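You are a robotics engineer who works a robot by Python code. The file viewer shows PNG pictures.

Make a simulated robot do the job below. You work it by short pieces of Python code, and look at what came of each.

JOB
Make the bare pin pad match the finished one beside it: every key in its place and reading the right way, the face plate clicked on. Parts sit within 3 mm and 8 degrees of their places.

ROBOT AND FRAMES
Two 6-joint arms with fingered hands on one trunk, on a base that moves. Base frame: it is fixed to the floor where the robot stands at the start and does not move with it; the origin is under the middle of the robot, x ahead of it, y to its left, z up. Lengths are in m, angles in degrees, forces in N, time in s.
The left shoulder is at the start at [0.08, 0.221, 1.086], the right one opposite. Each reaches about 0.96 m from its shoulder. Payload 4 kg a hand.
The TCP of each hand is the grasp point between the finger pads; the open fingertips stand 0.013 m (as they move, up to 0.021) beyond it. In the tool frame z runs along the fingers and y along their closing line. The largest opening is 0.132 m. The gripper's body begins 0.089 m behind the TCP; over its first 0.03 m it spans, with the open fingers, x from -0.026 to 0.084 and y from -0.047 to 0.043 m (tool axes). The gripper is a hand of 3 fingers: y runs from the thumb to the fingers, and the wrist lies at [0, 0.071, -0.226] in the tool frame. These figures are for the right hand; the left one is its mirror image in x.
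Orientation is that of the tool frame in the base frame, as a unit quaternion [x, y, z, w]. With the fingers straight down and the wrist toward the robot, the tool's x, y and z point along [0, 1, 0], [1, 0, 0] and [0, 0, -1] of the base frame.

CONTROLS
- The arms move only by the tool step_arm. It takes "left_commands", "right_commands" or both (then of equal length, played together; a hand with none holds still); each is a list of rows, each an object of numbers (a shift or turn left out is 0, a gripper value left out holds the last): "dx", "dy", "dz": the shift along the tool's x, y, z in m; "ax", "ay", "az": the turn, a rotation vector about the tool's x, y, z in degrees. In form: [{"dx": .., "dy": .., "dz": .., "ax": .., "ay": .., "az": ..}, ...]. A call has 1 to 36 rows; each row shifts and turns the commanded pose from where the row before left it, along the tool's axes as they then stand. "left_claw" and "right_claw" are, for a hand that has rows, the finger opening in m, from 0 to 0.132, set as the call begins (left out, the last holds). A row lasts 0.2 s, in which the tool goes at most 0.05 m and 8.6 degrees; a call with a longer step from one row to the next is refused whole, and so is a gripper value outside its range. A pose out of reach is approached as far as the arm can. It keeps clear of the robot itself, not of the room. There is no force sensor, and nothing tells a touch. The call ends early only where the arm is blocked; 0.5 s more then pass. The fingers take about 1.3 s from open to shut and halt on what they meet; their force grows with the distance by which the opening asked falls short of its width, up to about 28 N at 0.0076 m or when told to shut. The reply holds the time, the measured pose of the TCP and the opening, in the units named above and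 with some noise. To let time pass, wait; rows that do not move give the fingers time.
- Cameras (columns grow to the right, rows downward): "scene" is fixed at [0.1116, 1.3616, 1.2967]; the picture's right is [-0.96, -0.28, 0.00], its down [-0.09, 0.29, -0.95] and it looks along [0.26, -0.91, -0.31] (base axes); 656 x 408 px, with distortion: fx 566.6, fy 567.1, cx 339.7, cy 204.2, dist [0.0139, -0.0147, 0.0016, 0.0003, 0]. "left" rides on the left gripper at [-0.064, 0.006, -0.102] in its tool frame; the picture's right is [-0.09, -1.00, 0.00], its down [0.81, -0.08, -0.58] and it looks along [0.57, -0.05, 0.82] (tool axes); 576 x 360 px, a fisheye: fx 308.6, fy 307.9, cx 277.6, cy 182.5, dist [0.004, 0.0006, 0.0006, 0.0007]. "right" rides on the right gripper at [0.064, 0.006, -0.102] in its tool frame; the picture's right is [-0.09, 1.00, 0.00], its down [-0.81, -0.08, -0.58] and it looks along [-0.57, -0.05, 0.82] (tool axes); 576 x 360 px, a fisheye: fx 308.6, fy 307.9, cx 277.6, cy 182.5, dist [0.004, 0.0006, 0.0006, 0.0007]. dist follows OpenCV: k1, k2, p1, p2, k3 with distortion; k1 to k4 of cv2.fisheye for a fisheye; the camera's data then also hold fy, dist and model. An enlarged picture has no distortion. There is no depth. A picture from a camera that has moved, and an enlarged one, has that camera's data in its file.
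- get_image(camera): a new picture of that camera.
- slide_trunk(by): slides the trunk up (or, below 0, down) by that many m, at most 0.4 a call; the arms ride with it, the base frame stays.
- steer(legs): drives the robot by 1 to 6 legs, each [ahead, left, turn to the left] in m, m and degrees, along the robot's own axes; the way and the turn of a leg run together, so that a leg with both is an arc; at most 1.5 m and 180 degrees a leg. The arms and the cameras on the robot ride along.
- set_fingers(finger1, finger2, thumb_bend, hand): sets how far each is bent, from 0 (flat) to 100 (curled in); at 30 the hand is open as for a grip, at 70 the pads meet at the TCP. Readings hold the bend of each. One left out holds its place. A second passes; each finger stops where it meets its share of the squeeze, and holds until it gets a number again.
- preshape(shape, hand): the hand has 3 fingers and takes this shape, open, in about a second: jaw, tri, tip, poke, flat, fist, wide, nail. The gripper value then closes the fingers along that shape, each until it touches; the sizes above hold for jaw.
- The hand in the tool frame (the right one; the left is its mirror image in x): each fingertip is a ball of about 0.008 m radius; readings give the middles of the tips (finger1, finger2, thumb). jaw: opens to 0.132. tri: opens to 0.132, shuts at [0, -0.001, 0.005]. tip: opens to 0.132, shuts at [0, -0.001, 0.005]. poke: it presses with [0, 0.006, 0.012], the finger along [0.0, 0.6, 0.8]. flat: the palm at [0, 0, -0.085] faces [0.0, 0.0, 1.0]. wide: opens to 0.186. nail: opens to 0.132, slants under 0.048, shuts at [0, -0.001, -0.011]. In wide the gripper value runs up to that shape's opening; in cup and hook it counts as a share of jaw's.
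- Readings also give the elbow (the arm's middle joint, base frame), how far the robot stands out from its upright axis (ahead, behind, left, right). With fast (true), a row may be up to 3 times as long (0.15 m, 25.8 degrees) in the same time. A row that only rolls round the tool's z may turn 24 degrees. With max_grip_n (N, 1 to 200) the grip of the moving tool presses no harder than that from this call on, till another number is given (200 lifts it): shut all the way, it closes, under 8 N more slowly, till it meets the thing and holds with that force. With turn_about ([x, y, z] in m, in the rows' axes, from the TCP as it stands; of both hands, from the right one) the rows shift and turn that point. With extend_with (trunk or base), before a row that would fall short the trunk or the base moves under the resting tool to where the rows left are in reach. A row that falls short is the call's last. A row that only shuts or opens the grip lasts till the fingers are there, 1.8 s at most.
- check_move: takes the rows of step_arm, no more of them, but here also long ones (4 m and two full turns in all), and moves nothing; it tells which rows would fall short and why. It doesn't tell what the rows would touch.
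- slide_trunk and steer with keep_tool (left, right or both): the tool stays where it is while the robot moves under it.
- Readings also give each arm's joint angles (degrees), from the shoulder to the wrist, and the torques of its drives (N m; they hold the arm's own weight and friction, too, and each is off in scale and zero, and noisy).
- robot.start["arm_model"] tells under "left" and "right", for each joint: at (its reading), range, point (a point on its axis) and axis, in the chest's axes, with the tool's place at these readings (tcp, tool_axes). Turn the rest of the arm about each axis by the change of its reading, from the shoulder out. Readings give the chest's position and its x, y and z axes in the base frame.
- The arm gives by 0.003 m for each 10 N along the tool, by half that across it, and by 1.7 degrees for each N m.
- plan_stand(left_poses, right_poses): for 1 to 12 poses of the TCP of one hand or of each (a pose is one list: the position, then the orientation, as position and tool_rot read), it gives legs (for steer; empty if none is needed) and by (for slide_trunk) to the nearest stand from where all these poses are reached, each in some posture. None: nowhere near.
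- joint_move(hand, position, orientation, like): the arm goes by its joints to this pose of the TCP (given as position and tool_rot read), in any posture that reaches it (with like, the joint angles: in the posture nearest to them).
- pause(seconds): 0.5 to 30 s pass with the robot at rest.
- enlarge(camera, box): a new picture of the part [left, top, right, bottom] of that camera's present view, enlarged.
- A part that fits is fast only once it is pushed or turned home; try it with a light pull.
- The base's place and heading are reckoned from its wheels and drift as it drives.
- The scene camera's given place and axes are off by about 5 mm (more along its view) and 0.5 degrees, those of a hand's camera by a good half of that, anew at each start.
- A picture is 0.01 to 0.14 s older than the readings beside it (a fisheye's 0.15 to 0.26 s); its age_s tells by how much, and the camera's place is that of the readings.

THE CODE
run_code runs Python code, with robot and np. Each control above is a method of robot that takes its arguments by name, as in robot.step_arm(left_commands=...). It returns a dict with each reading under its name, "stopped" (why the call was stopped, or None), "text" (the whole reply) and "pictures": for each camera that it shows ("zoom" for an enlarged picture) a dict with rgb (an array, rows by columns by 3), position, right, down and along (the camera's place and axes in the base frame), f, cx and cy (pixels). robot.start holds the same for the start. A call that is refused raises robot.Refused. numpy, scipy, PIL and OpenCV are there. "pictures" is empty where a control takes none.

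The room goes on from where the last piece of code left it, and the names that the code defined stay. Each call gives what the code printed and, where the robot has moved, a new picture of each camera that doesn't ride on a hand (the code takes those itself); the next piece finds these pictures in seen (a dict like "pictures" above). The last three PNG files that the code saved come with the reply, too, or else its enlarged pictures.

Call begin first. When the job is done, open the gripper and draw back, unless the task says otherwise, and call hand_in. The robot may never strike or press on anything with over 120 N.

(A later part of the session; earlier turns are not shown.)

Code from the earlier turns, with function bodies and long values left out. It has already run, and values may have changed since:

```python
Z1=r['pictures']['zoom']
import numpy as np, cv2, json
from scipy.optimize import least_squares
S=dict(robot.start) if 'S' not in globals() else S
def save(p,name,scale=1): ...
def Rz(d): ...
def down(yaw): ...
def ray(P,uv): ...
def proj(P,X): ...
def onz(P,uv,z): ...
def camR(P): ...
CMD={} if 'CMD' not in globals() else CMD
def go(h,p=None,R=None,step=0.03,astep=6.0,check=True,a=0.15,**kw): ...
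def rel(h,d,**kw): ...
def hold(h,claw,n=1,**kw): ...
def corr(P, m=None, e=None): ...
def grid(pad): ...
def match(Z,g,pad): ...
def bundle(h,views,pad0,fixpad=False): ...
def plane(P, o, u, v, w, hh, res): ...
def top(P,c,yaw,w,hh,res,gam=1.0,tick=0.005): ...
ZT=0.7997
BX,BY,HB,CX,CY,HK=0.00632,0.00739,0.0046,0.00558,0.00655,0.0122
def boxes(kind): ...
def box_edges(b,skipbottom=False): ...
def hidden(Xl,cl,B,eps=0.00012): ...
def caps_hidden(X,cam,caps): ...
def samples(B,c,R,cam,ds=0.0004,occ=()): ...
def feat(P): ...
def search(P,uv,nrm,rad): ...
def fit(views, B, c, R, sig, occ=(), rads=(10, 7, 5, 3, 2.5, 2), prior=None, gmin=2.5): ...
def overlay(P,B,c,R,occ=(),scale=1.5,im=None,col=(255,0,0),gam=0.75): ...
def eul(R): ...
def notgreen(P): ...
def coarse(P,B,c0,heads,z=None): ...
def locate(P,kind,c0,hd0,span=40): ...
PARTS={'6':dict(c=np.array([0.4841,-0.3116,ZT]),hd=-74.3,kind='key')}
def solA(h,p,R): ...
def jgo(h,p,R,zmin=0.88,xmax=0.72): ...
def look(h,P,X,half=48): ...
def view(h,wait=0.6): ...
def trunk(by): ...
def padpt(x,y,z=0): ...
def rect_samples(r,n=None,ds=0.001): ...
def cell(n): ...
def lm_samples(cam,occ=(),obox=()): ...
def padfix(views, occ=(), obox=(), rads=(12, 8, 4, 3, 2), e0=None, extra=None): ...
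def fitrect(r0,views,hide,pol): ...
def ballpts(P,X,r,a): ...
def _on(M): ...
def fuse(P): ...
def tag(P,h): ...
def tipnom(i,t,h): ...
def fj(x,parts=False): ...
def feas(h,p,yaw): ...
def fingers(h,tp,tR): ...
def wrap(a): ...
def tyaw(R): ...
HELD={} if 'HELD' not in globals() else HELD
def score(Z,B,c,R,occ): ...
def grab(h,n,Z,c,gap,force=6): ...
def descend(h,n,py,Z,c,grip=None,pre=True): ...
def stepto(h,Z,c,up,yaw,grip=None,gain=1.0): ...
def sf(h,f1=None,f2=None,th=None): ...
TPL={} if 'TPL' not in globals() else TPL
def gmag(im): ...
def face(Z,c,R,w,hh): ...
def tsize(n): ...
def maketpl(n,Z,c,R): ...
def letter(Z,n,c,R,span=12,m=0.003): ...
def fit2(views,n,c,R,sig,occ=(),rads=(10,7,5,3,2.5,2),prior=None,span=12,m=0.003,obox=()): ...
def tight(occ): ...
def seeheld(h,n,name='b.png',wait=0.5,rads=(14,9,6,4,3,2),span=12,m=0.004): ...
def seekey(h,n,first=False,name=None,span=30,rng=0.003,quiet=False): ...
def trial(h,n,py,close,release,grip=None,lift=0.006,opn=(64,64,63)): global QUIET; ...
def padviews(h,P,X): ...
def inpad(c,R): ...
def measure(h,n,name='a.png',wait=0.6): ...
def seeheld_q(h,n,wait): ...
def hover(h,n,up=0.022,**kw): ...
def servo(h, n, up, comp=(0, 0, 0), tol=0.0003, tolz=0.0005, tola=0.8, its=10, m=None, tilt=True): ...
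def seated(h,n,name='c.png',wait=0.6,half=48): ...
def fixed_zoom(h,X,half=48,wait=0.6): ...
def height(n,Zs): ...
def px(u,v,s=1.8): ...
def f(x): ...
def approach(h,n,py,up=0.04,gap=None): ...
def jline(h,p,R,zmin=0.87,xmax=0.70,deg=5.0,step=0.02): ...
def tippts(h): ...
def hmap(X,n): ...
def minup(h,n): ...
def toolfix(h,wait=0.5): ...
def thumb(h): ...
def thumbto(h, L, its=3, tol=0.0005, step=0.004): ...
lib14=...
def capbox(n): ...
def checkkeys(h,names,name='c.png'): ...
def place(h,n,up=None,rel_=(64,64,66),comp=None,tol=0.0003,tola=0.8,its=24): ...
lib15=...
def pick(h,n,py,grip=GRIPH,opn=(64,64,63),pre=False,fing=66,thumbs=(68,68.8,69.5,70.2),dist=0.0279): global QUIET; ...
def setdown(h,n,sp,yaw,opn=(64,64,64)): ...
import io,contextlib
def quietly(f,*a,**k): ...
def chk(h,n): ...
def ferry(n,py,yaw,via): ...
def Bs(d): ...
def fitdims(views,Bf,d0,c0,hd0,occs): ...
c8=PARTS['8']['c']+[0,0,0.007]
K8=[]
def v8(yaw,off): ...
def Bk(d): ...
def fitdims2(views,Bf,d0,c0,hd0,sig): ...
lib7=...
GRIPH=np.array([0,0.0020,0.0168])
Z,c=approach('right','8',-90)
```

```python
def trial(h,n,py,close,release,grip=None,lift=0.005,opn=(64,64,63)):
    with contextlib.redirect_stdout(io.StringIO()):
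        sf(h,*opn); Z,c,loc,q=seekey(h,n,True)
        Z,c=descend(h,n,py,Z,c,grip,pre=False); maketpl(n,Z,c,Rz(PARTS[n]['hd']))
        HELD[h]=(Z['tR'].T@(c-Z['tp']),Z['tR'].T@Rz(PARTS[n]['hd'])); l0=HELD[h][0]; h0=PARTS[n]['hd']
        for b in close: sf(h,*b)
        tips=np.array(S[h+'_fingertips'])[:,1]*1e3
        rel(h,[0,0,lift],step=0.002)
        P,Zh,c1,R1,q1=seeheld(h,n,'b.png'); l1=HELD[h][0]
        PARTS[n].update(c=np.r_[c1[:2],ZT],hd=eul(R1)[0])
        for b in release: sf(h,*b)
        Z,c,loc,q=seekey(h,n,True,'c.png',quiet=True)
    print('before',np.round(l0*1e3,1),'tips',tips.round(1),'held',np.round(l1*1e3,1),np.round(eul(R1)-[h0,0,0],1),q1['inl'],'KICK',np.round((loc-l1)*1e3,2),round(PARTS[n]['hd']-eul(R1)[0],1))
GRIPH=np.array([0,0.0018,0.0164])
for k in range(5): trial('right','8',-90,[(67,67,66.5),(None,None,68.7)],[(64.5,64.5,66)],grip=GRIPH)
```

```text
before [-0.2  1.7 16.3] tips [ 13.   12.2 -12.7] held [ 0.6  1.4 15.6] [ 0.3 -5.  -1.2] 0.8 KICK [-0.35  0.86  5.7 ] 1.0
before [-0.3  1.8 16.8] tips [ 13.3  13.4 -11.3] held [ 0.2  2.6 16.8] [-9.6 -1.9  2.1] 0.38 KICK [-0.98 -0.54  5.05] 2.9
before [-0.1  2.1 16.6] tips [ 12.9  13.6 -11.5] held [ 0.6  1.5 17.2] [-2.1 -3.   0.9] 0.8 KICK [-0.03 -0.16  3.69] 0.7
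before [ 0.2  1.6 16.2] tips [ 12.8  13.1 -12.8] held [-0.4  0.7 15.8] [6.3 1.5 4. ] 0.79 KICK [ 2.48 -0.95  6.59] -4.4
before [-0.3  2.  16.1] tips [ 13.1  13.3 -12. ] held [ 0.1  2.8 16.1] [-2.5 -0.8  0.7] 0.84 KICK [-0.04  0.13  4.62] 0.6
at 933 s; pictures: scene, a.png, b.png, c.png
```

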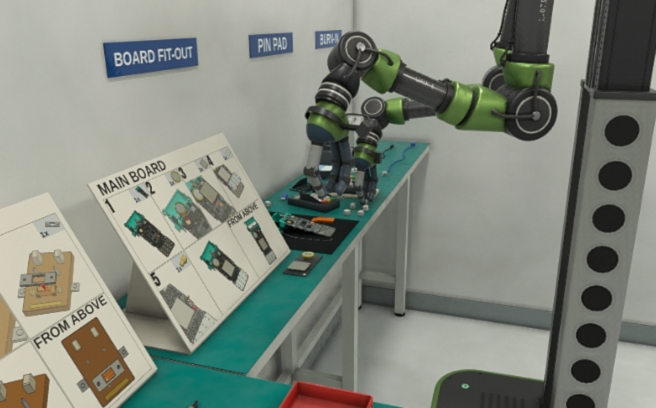

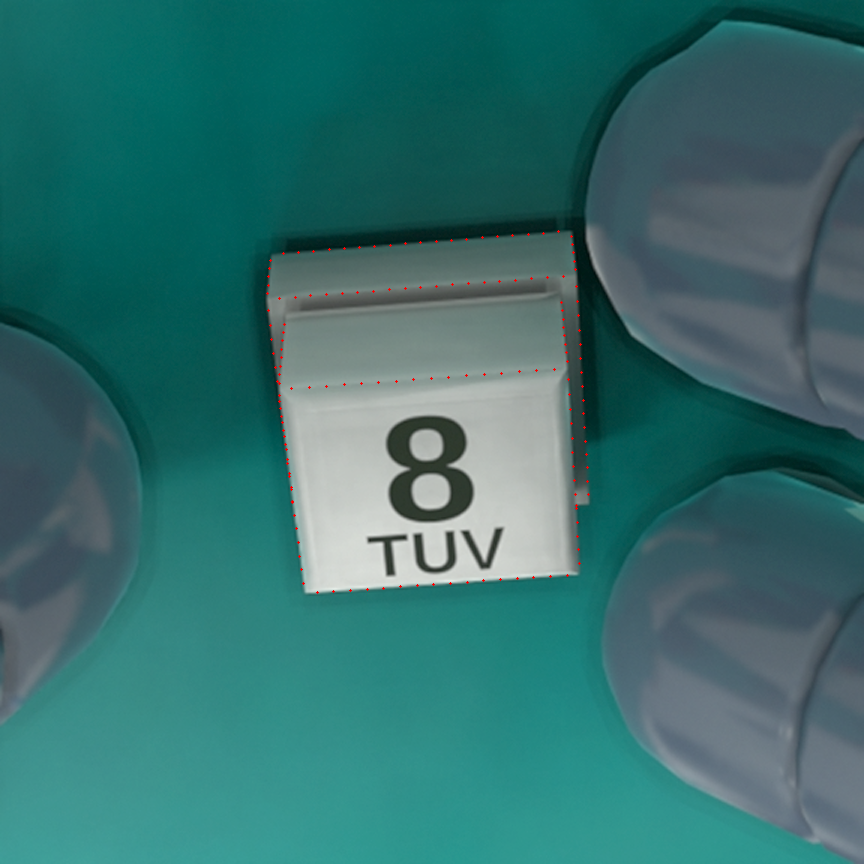

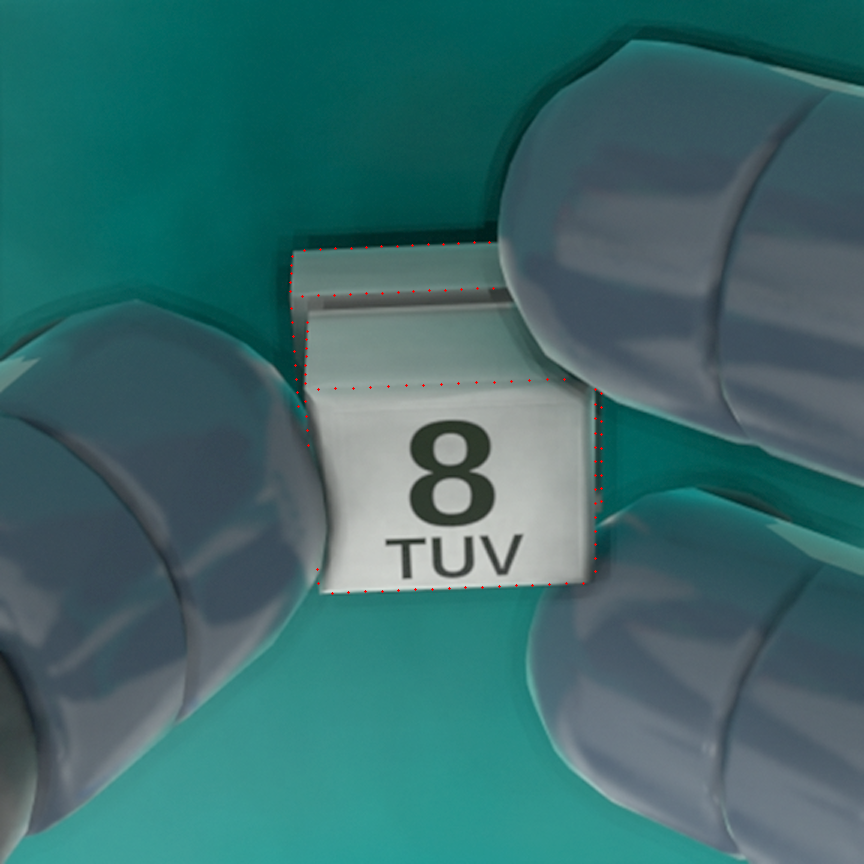

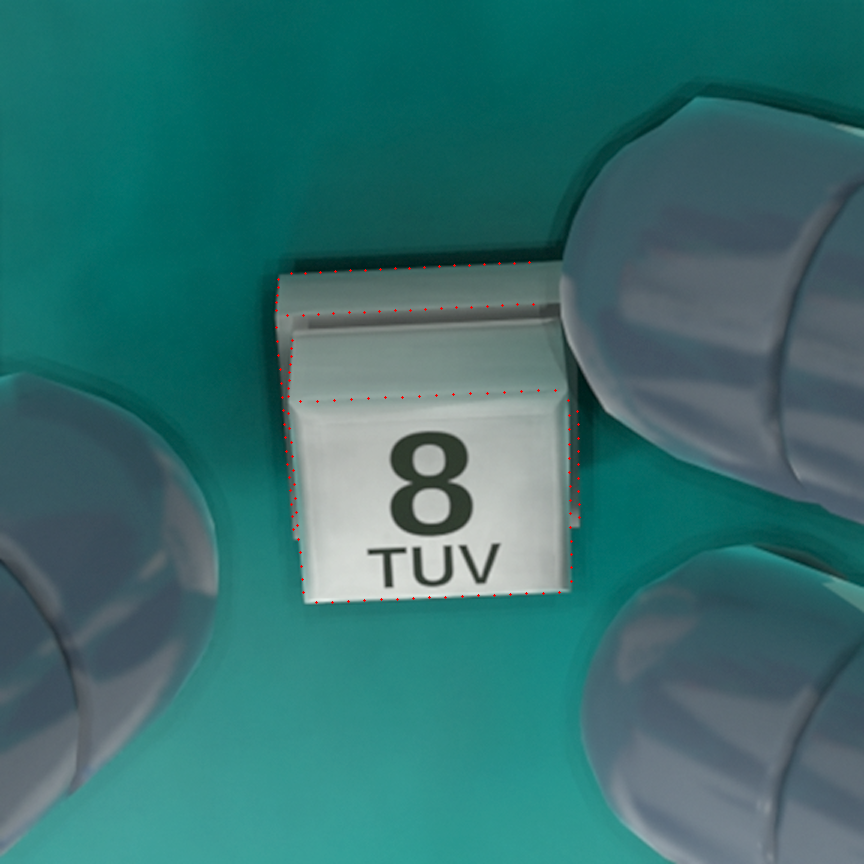

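```python
GRIPH=np.array([0,0.0024,0.0164])
for k in range(5): trial('right','8',-90,[(66,66,65.5),(None,None,67.7),(None,None,69.5)],[(64,64,67)],grip=GRIPH)
```

```text
before [-0.2  1.8 16. ] tips [ 14.3  14.5 -10.5] held [-0.4  4.8 16.4] [-1.5 -0.9  3.9] 0.31 KICK [ 0.74 -2.41  5.04] 7.0
before [-0.4  1.9 16.4] tips [ 15.2  14.3 -10.3] held [-0.8  3.5 17.4] [-3.4 -0.6  1.9] 0.36 KICK [-0.38 -1.08  4.18] 3.1
before [-0.3  2.8 16.2] tips [14.9 15.2 -9.6] held [ 0.4  3.2 16.1] [-0.8 -2.3  0. ] 0.86 KICK [ 0.61 -0.54  4.76] 0.8
before [ 0.1  2.1 16.6] tips [ 15.4  14.3 -11.2] held [-0.   3.3 16.7] [-0.2  0.9  2.4] 0.8 KICK [0.57 0.17 4.76] 0.5
before [ 0.4  2.4 16.2] tips [ 14.5  14.5 -10.5] held [-0.   2.2 16.2] [-1.1 -0.1 -0.3] 0.77 KICK [ 0.19 -0.28  5.33] 0.0
at 988 s; pictures: scene, a.png, b.png, c.png
```

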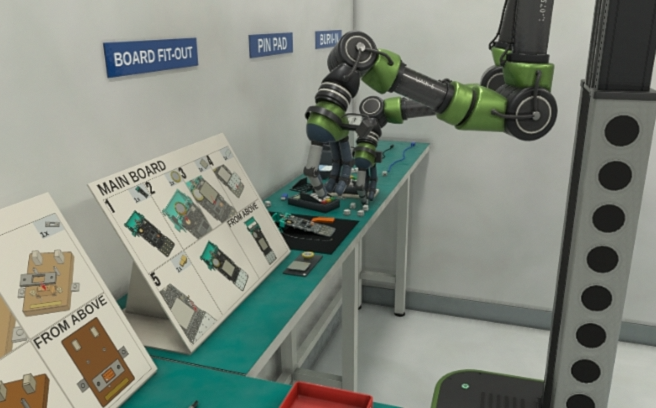

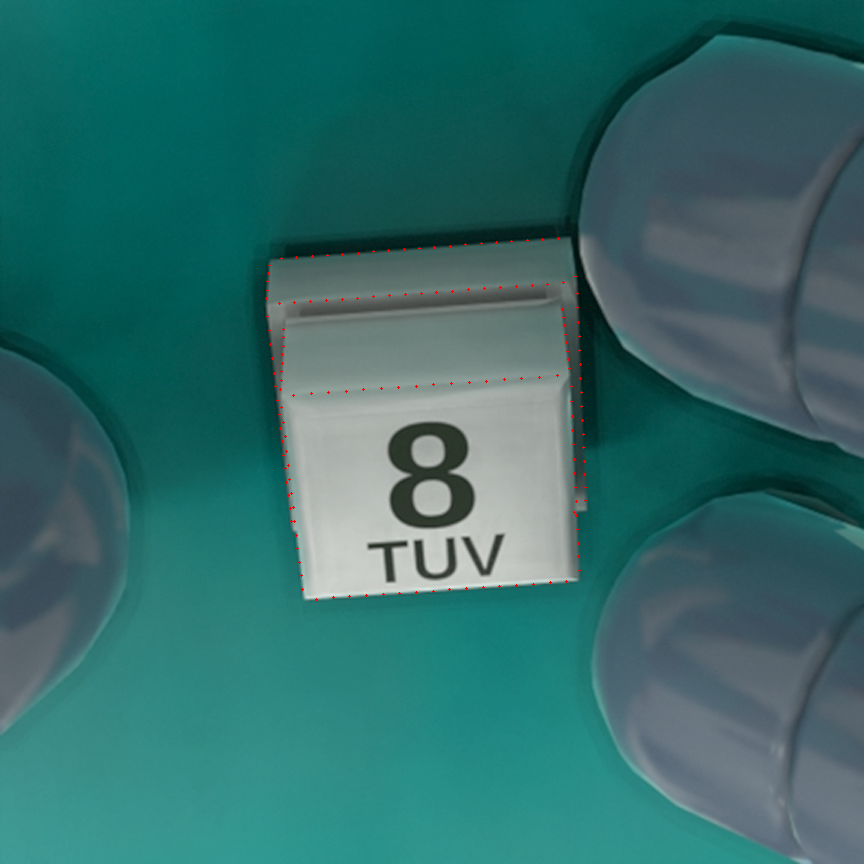

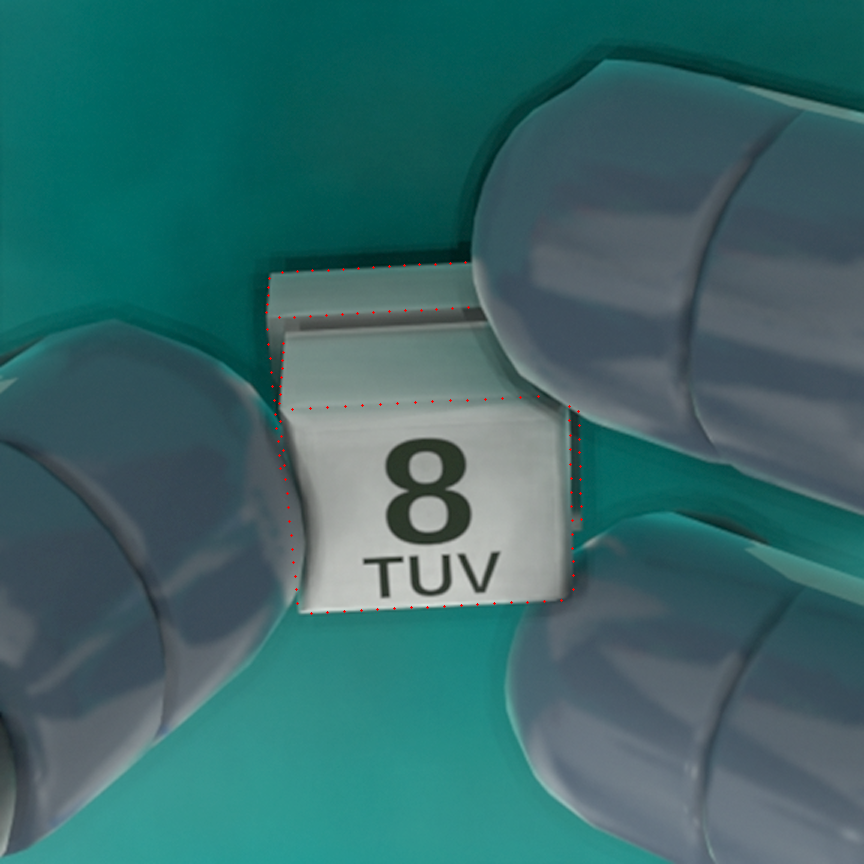

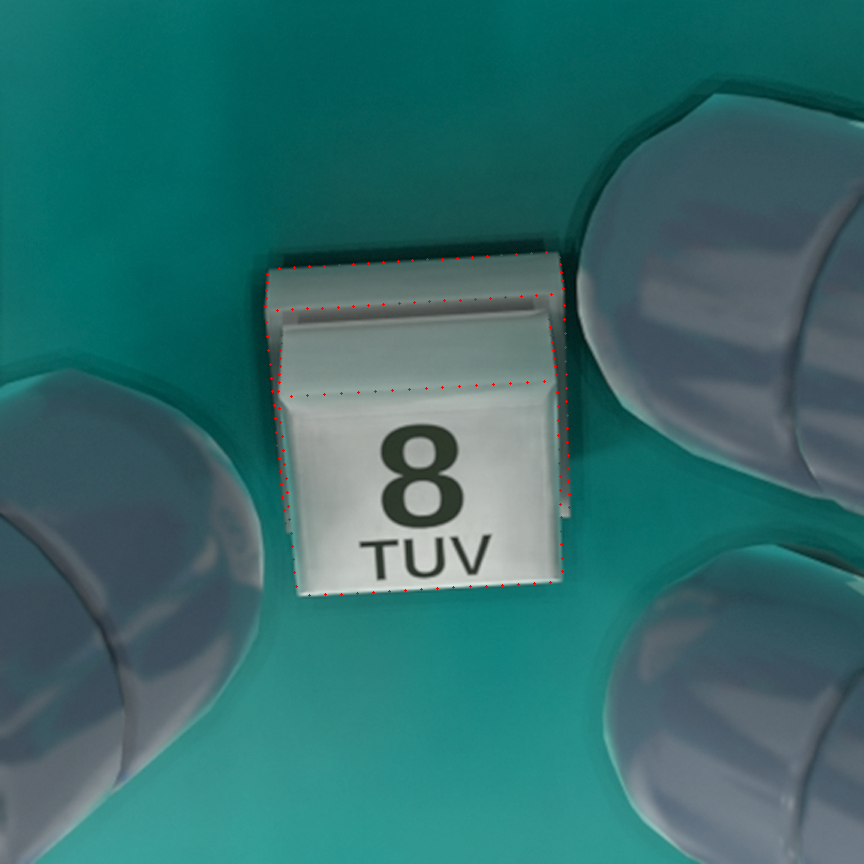

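```python
sf('right',62,62,62)
QUIET=True
Z,c,loc,q=seekey('right','8',True); stepto('right',Z,c,0.001,PARTS['8']['hd']-90)
for k in range(10):
    Z,c,loc,q=seekey('right','8'); print('cmd z over table %.2f'%((CMD['right'][0][2]-ZT)*1e3),'seen %.2f'%(loc[2]*1e3),'read %.2f'%((Z['tp'][2]-ZT)*1e3),S['right_joint torques'][1],S['right_joint torques'][3],np.array(S['right_fingertips'])[:,2])
    rel('right',[0,0,-0.0008],step=0.002)
rel('right',[0,0,0.014],step=0.004); QUIET=False
```

```text
sf 62 62 62 -> [62.0, 62.0, 62.0] [21.6, 20.2, -21.5] 0.0295 
cmd z over table 15.62 seen 16.52 read 16.34 9.77 6.9 [0.0057 0.0056 0.0033]
cmd z over table 14.82 seen 16.40 read 16.44 9.58 6.94 [0.0057 0.0056 0.0033]
cmd z over table 14.02 seen 15.32 read 14.83 9.28 6.89 [0.0057 0.0056 0.0033]
cmd z over table 13.22 seen 14.62 read 14.49 9.26 7.17 [0.0057 0.0056 0.0033]
cmd z over table 12.42 seen 13.36 read 13.46 8.6 6.86 [0.0052 0.004  0.0033]
cmd z over table 11.62 seen 13.40 read 13.66 9.11 6.49 [0.005  0.0049 0.0033]
cmd z over table 10.82 seen 13.73 read 13.96 9.11 6.23 [0.005  0.0047 0.0042]
cmd z over table 10.02 seen 13.76 read 13.70 7.82 5.26 [0.005  0.0053 0.0042]
cmd z over table 9.22 seen 13.25 read 13.00 7.22 5.44 [0.0051 0.0052 0.0042]
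cmd z over table 8.42 seen 13.15 read 12.97 7.54 4.39 [0.0054 0.0052 0.0042]
at 1003 s; pictures: scene, 2128_zoom.png, 2132_zoom.png, 2136_zoom.png
```

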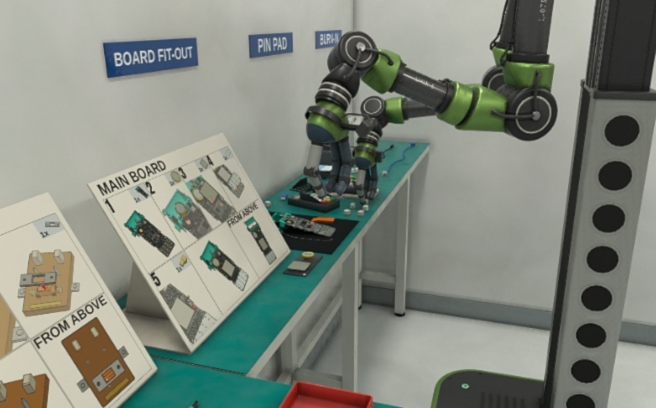

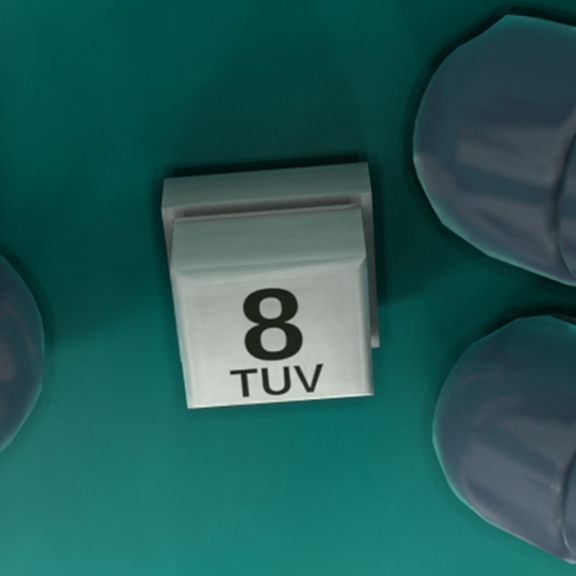

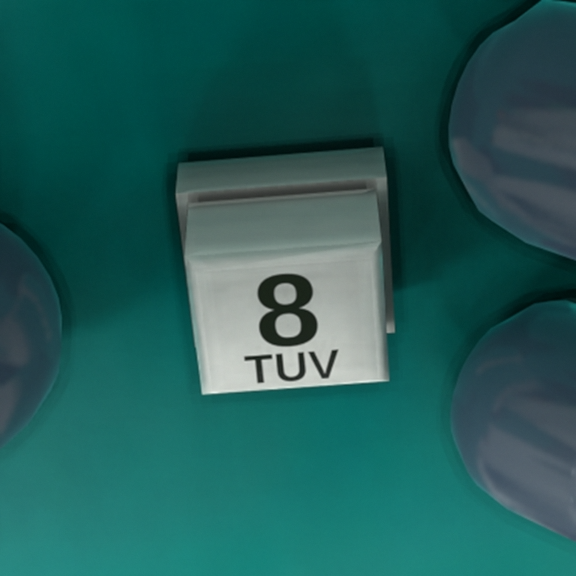

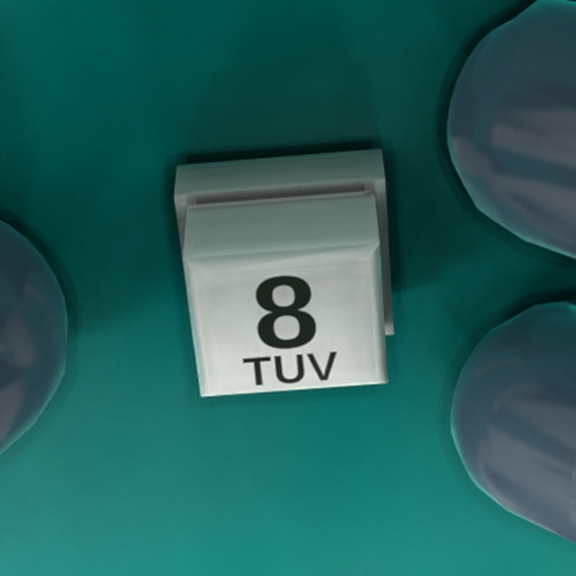

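```python
lib14=lib14.replace("((0,-0.0007,0.0102),(0,0.0063,0.0064)) if i<2 else ((0,-0.0028,0.0108),(0,-0.0083,0.005))","((0,-0.0007,0.0088),(0,0.0063,0.0055)) if i<2 else ((0,-0.0028,0.0099),(0,-0.0083,0.005))")
open('lib14.py','w').write(lib14); exec(lib14); exec(lib15); GRIPH=np.array([0,0.0024,0.0164])
b=onz(Z1,[(312,120),(380,68)],ZT); d=ray(Z1,[(308,8)])[0]; print(b,np.array(Z1['position'])+d*(b[0,1]-Z1['position'][1])/d[1])
go('right',[0.464,-0.126,0.90],step=0.02); go('right',[0.51,-0.42,0.92],down(-150),right_claw=0.062,max_grip_n=10)
go('right',[0.54,-0.46,0.92],down(-175))
P=view('right'); save(P,'r.png',2)
```

```text
[[ 0.6599 -0.502   0.8012]
 [ 0.656  -0.6408  0.8012]] [ 0.6622 -0.502   0.8687]
at 1010 s; pictures: scene, r.png
```

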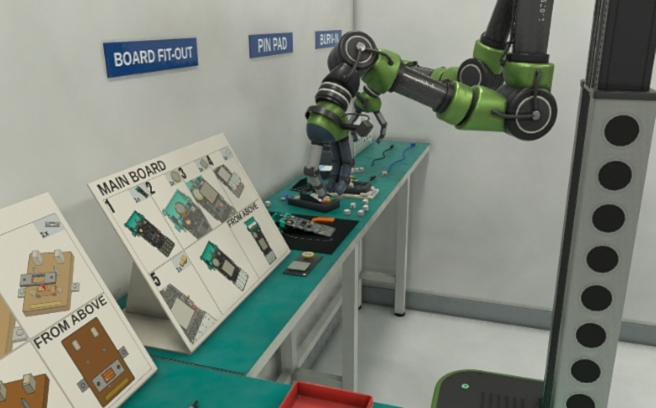

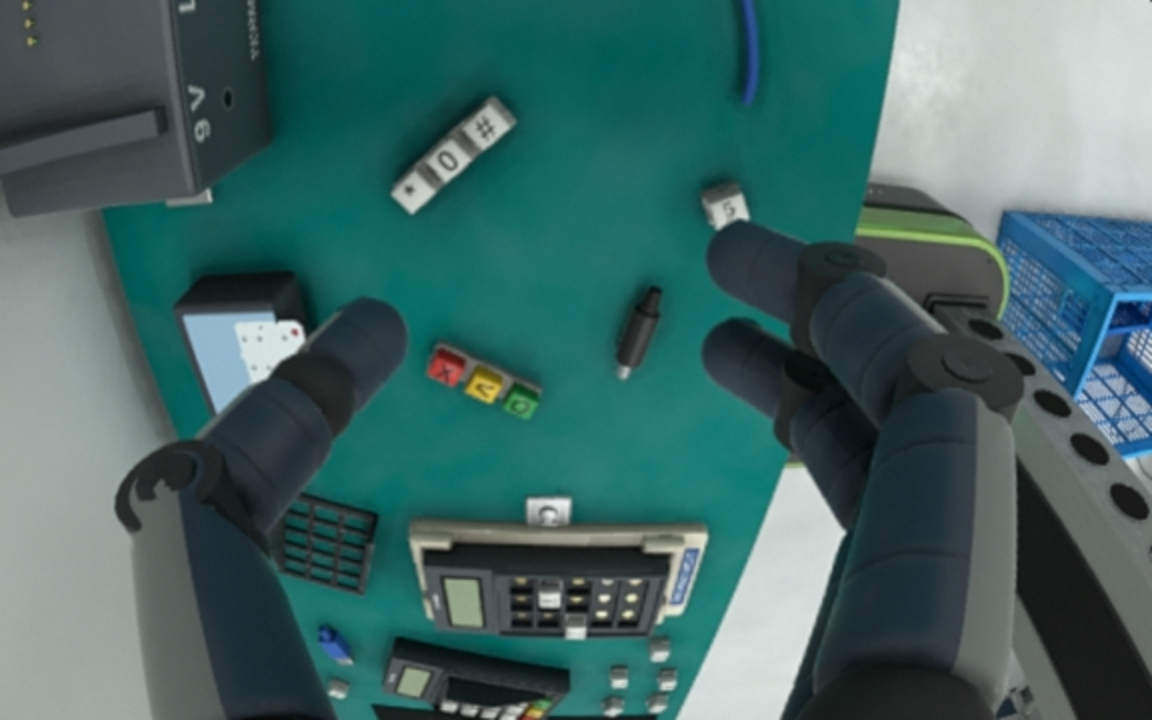

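```python
Z=look('right',P,PARTS['S']['c']+[0,0,0.007],60); c,R,q=locate(Z,'strip',PARTS['S']['c'],-50,15); print(c,eul(R),q); PARTS['S'].update(c=c,hd=eul(R)[0])
go('right',[c[0],c[1],0.90],down(eul(R)[0]-90))
Z,c=approach('right','S',-90); hold('right',0.062,max_grip_n=6)
maketpl('S',Z,c,Rz(PARTS['S']['hd']))
for k in range(2): trial('right','S',-90,[(55,55,54.5),(None,None,56.7),(None,None,58.5)],[(53,53,56)],grip=GRIPH,opn=(53,53,52))
```

```text
[ 0.5763 -0.4662  0.8012] [-49.6232  -0.       0.    ] (np.float64(0.98), 0.82)
  S at [ 0.5769 -0.4667  0.8008] hd -49.5 in tool [-0.41  1.26 57.68] rel yaw -90.0 inl 0.83 653
  S at [ 0.5763 -0.4657  0.8013] hd -49.7 in tool [-0.29  3.04 33.28] rel yaw -90.0 inl 0.82 653
  S at [ 0.5768 -0.4654  0.802 ] hd -49.5 in tool [ 0.44  0.68 23.24] rel yaw -90.1 inl 0.82 654
before [ 0.1  3.1 16.3] tips [ 33.7  33.4 -28.9] held [ 0.1  3.4 16.5] [ 0.1 -0.9  0. ] 0.8 KICK [-0.03  0.52  5.23] -0.0
before [-0.4  2.7 16.8] tips [ 33.   33.8 -30.3] held [-0.2  3.4 17. ] [-0.1 -1.   0.1] 0.8 KICK [-0.    0.44  4.44] 0.0
at 1040 s; pictures: scene, a.png, b.png, c.png
```

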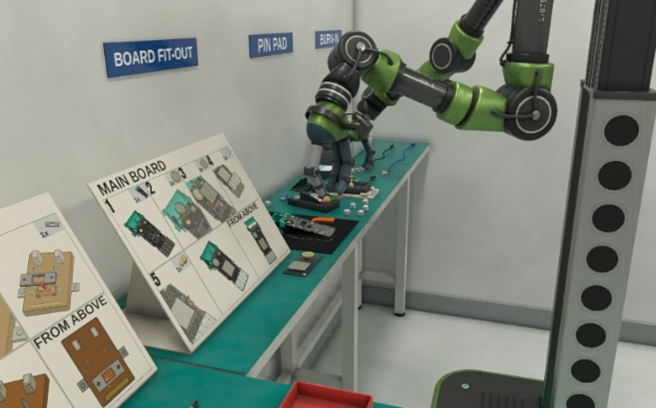

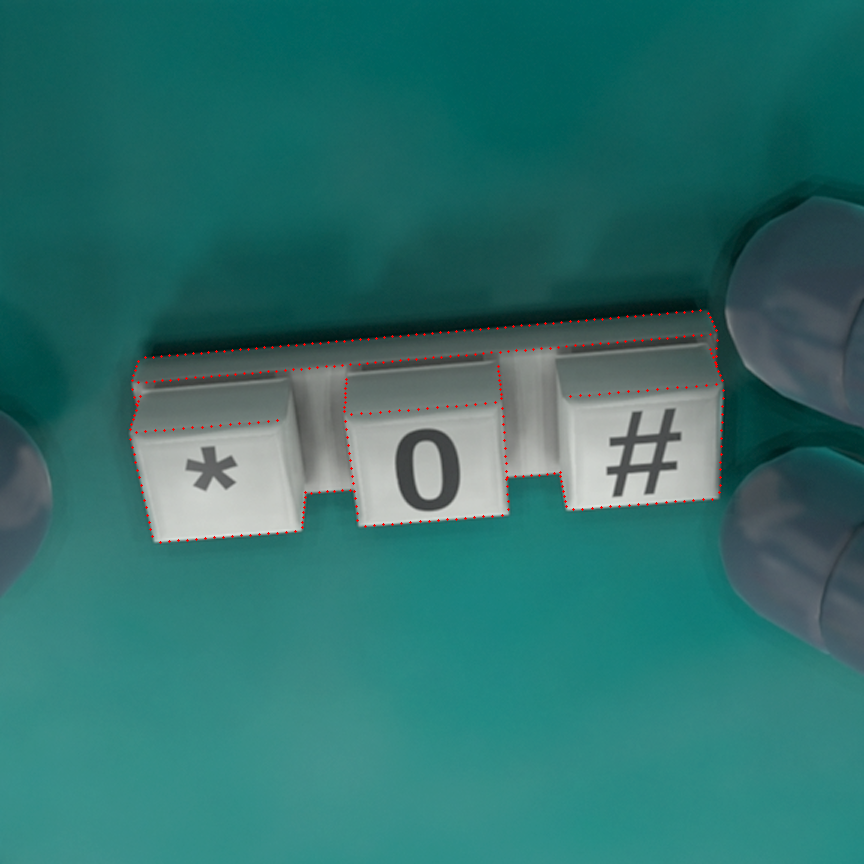

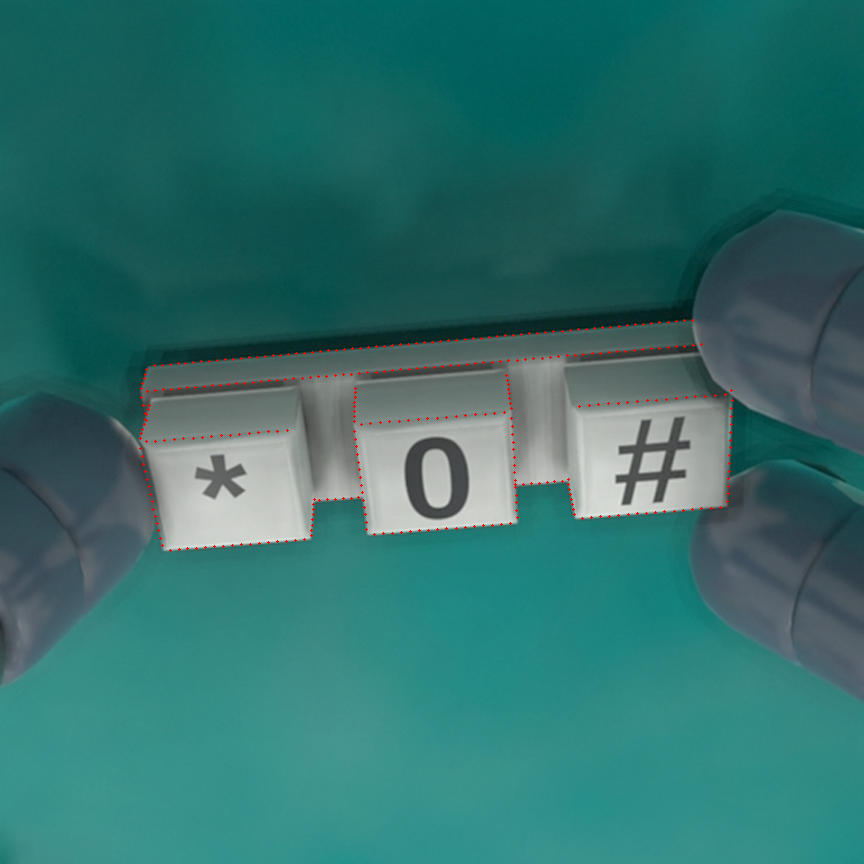

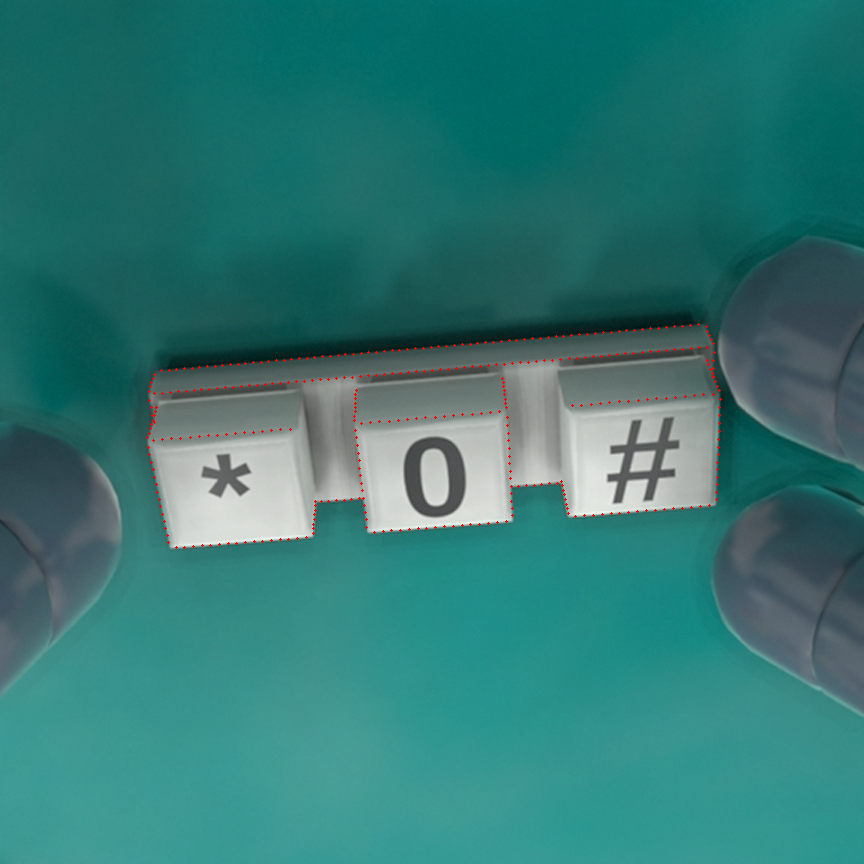

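```python
lib15+=r'''
import io,contextlib
KCLOSE=[(66,66,65.5),(None,None,67.7),(None,None,69.5)]; SCLOSE=[(55,55,54.5),(None,None,56.7),(None,None,58.8)]
def goodgrip(h,n,py,close=None,tries=6,grip=None,maxtilt=2.5,maxyaw=3.0):
    key=PARTS[n]['kind']=='key'; close=close or (KCLOSE if key else SCLOSE); opn=(64,64,63) if key else (53,53,52); grip=GRIPH if grip is None else grip
    for t in range(tries):
        with contextlib.redirect_stdout(io.StringIO()):
            sf(h,*opn); Z,c,loc,q=seekey(h,n,True); assert q['inl']>0.5
            Z,c=descend(h,n,py,Z,c,grip,pre=False); maketpl(n,Z,c,Rz(PARTS[n]['hd']))
            HELD[h]=(Z['tR'].T@(c-Z['tp']),Z['tR'].T@Rz(PARTS[n]['hd'])); l0=HELD[h][0]; h0=PARTS[n]['hd']
            for b in close: sf(h,*b)
            tips=np.array(S[h+'_fingertips'])[:,1]*1e3
            rel(h,[0,0,0.004],step=0.002)
            P,Zh,c1,R1,q1=seeheld(h,n,'b.png'); l1=HELD[h][0]; a=eul(R1)-[h0,0,0]; a[0]=wrap(a[0])
        ok=q1['inl']>0.68 and abs(l1[2]-l0[2])<0.0009 and abs(a[0])<maxyaw and np.abs(a[1:]).max()<maxtilt and tips[:2].mean()-tips[2]<(26.3 if key else 63.3)
        print('  grip',n,np.round(l0*1e3,1),'tips',tips.round(1),'held',np.round(l1*1e3,1),np.round(a,1),q1['inl'],'OK' if ok else 'again')
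        if ok: return a
        PARTS[n].update(c=np.r_[c1[:2],ZT],hd=eul(R1)[0]); rel(h,[0,0,-0.002],step=0.002)
    sf(h,*opn); raise RuntimeError('no good grip')
def chk(h,n):
    P,Z,c,R,q=seeheld(h,n); assert q['ncc']>0.6 and q['inl']>0.4,'lost?'
def carry(h,n,up=0.024):
    p,R=hover(h,n,up); p0=CMD[h][0]; z=max(p[2],p0[2])
    go(h,np.r_[p0[:2],z],step=0.006); go(h,np.r_[p[:2],z],R,step=0.01,astep=3)
'''
open('lib15.py','w').write(lib15); exec(lib15)
goodgrip('right','S',-90)
carry('right','S')
m=measure('right','S'); print(minup('right','S'))
```

```text
grip S [-0.4  2.2 16.9] tips [ 32.5  32.8 -30. ] held [-0.   3.4 16.9] [ 0.4 -0.8  0.1] 0.82 OK
  S off cell [-0.06  3.03 23.43] ypr [-0.   0.4 -0.3] | key [ 0.   3.5 17. ] 0.87 0.94 | pad 0.63 328 [0.11 0.09 0.25] [ 0.4  0.4 -0.7]
0.005324350866984842
at 1057 s; pictures: scene, b.png, a.png
```

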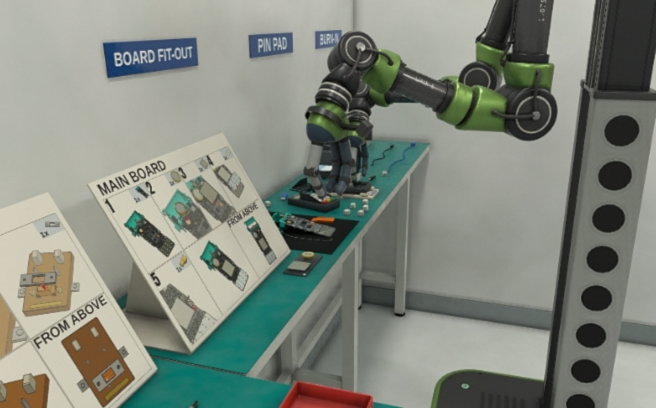

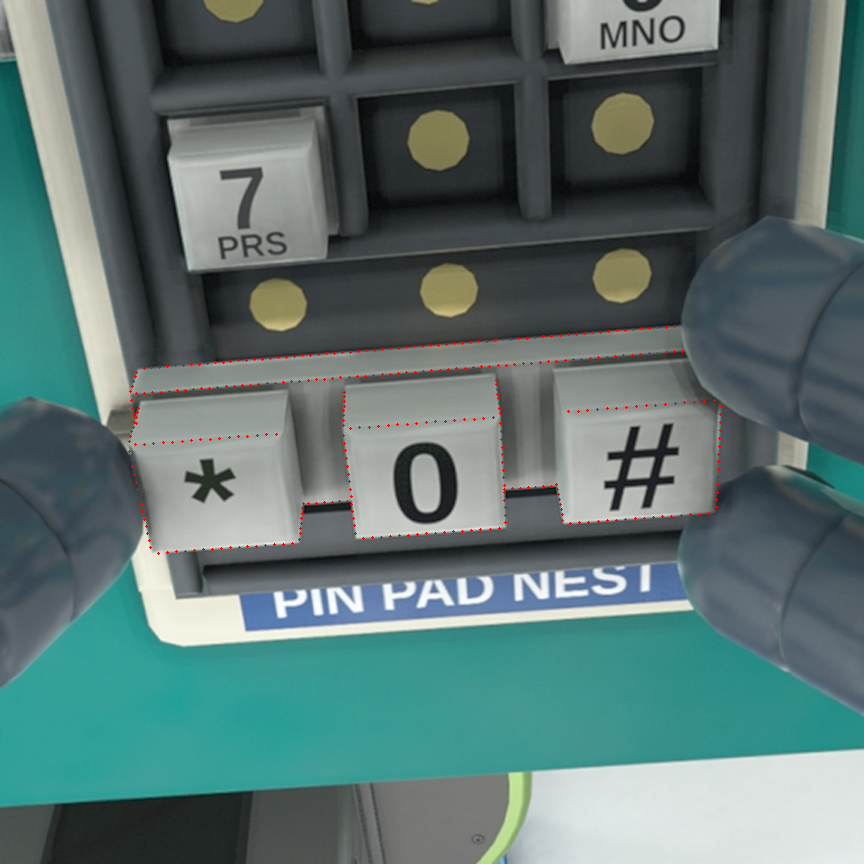

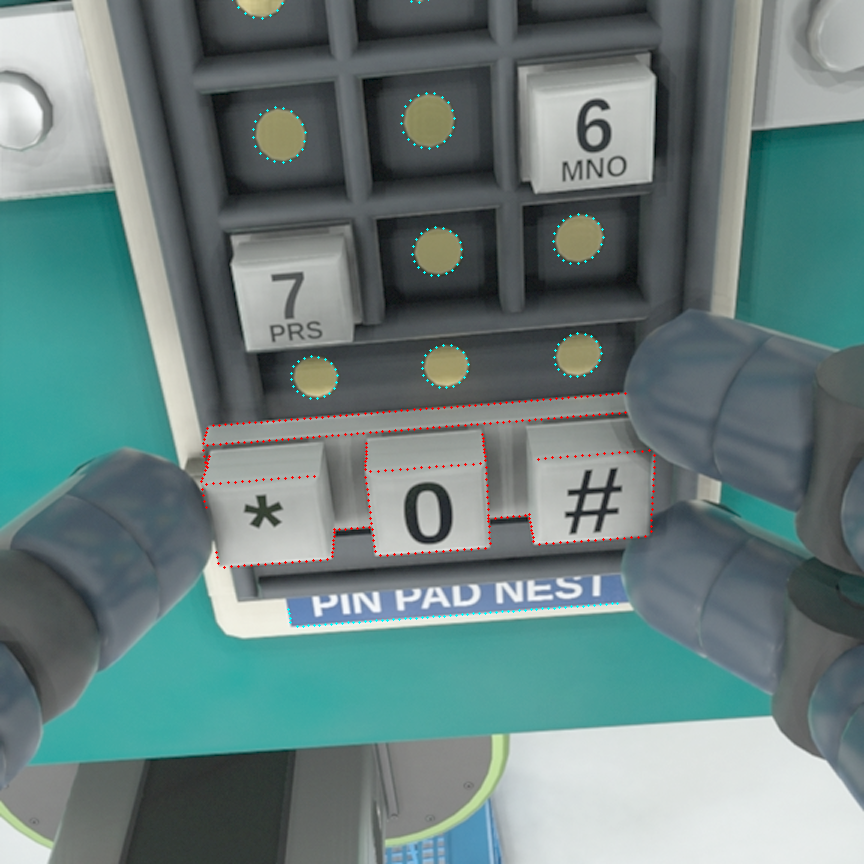

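```python
DOTR=0.00308
lib15+=r'''
def place(h,n,comp,rel_,tol=0.00025,tola=0.8,its=30,upmin=0.0074):
    b=io.StringIO()
    try:
        with contextlib.redirect_stdout(b):
            p,R=hover(h,n,0.022); go(h,p,R,step=0.01,astep=3); m=measure(h,n)
            mu=minup(h,n); up=max(mu+0.0011,upmin)
            m,ok=servo(h,n,max(up+0.003,0.0145),comp,tol=0.0009,tolz=0.0012,tola=1.5,m=m)
            m,ok=servo(h,n,up,comp,tol=tol,tolz=0.0009,its=its,m=m,tola=tola)
    except Exception: print('\n'.join(b.getvalue().splitlines()[-6:])); raise
    L=b.getvalue().splitlines(); print('  tips touch at %.1f, release at %.1f;'%(mu*1e3,up*1e3),len(L),'looks'); print(L[-1])
    if not ok: print('not converged'); return None
    sf(h,*rel_); return seated(h,n)
'''
open('lib15.py','w').write(lib15); exec(lib15)
Zs=place('right','S',(0,-0.0003,0),(53,53,56),tola=0.35)
```

```text
tips touch at 5.3, release at 7.4; 11 looks
  S off cell [0.11 0.12 7.03] ypr [-0.1 -0.2 -0.1] | key [ 0.1  3.5 16.9] 0.81 0.95 | pad 0.84 232 [0.07 0.08 0.2 ] [-0.8  0.3 -1.3]
  sf 53 53 56 -> [53.0, 53.0, 56.0] [36.1, 36.0, -31.3] 0.0537 
  S top face as if seated: off [-0.29 -0.27] yaw 0.2 ncc 0.91 | pad 0.77 320
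at 1072 s; pictures: scene, b.png, a.png, c.png
```

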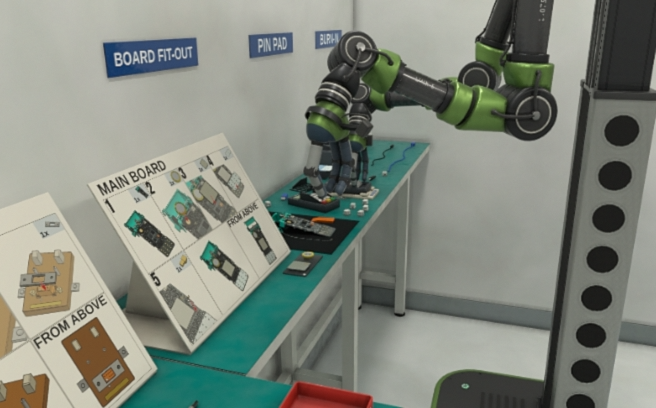

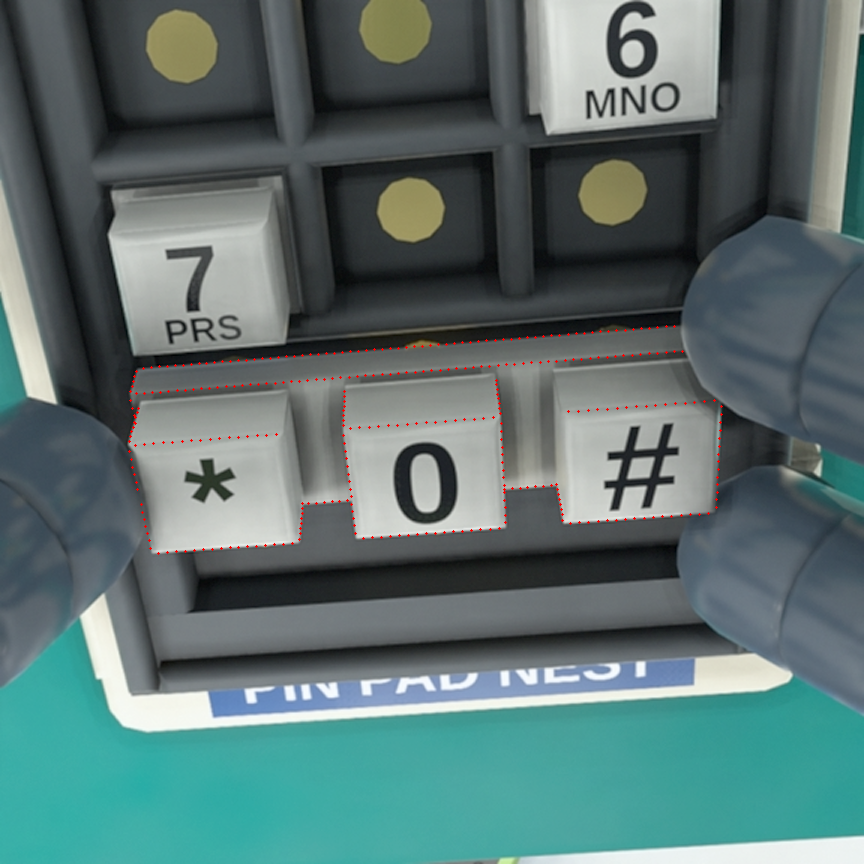

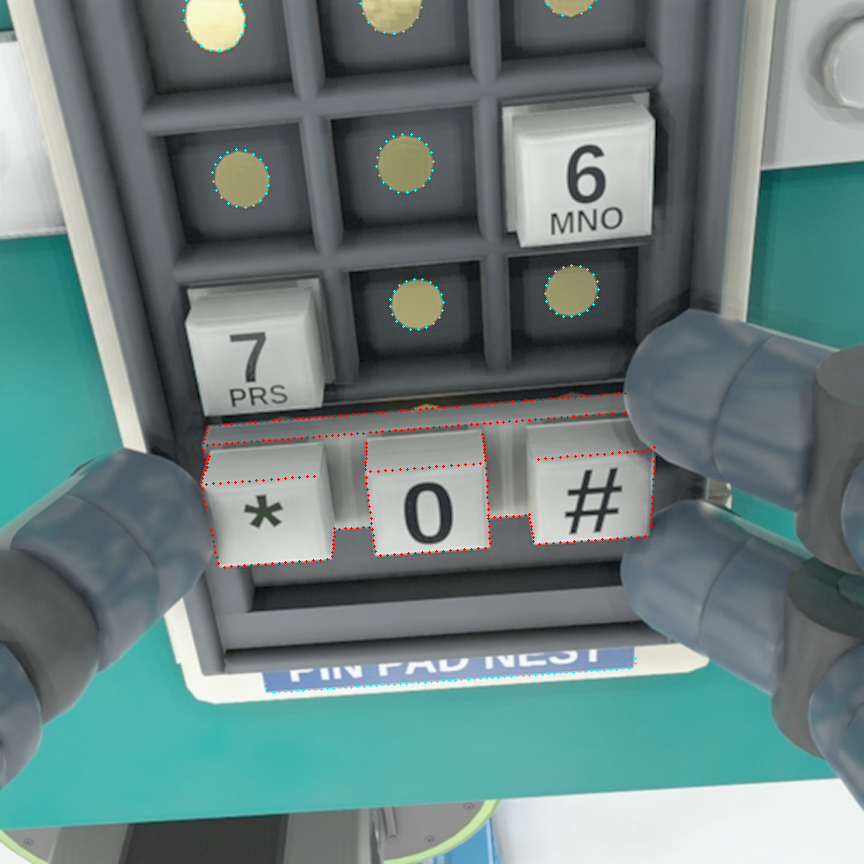

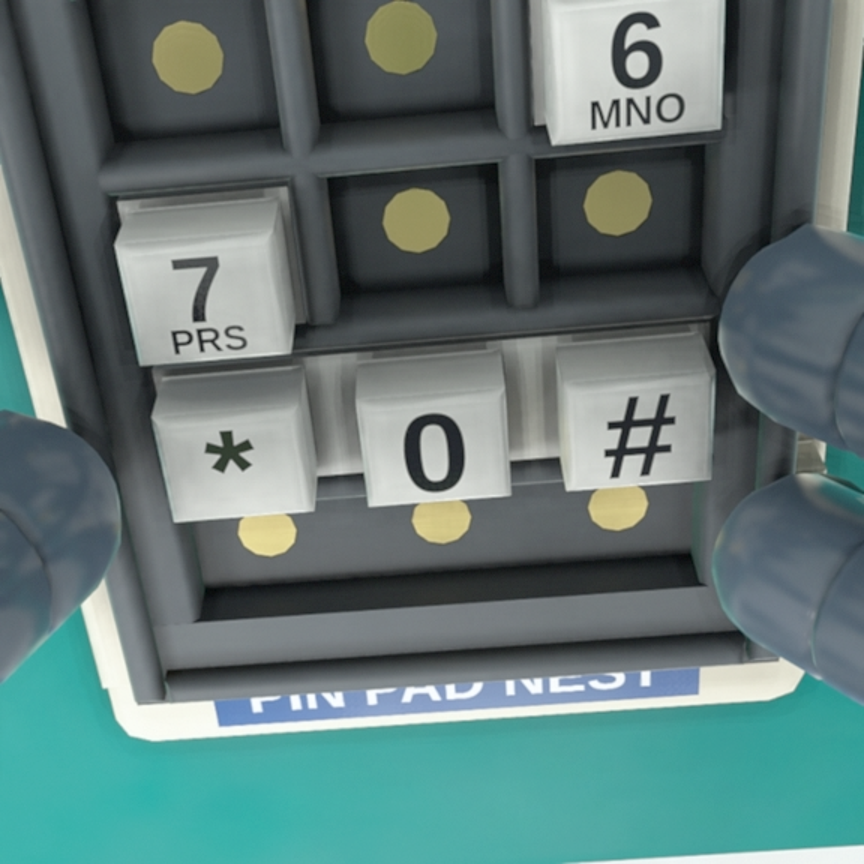

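```python
rel('right',[0,0,0.02],step=0.005); go('right',[0.49,-0.33,0.93],down(-110),right_claw=0.062,max_grip_n=10)
jgo('right',[0.49,-0.37,0.94],down(120),zmin=0.875,xmax=0.68)
go('right',[0.565,-0.365,0.89],down(149))
Z,c=approach('right','C',-90); hold('right',0.062,max_grip_n=6)
goodgrip('right','C',-90,close=[(55,55,54.5),(None,None,57),(None,None,59.3)])
rel('right',[0,0,0.03],step=0.006); chk('right','C')
go('right',[0.49,-0.35,0.875],down(100),step=0.01,astep=4)
jline('right',[0.49,-0.32,0.875],down(-91),zmin=0.86,deg=4); chk('right','C')
```

```text
jgo [  13.    1.    0.  101.  -29.  -74. -132.] lo [ 0.4657 -0.4203  0.9089] hi [ 0.6429 -0.2701  1.0042]
  C at [ 0.5698 -0.3665  0.8017] hd -119.9 in tool [ 0.2   0.73 56.05] rel yaw -90.3 inl 0.8 654
  C at [ 0.5699 -0.3654  0.8012] hd -119.9 in tool [ 0.83  3.21 33.96] rel yaw -89.7 inl 0.83 653
  C at [ 0.5696 -0.3666  0.8011] hd -119.9 in tool [-1.44  1.   21.59] rel yaw -90.1 inl 0.86 653
  grip C [ 0.2  2.9 16.4] tips [ 31.9  32.2 -27.5] held [ 0.4  4.1 16.2] [-0.2 -1.9 -1. ] 0.86 OK
  held C [ 0.32  4.05 16.27] hd,pitch,roll [-120.2   -1.9   -0.9] inl 0.86 581 ncc 0.86 sd [0.08 0.07 0.16 0.34 0.33 0.2 ]
jline 56 [  23.   10.    0.   79.   38. -103.   72.] lo [ 0.49   -0.35    0.8688] hi [ 0.5738 -0.3167  0.8802]
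  held C [ 0.39  4.3  16.35] hd,pitch,roll [-0.9 -1.9 -0.7] inl 0.82 579 ncc 0.77 sd [0.09 0.06 0.16 0.35 0.34 0.2 ]
at 1111 s; pictures: scene, a.png, b.png
```

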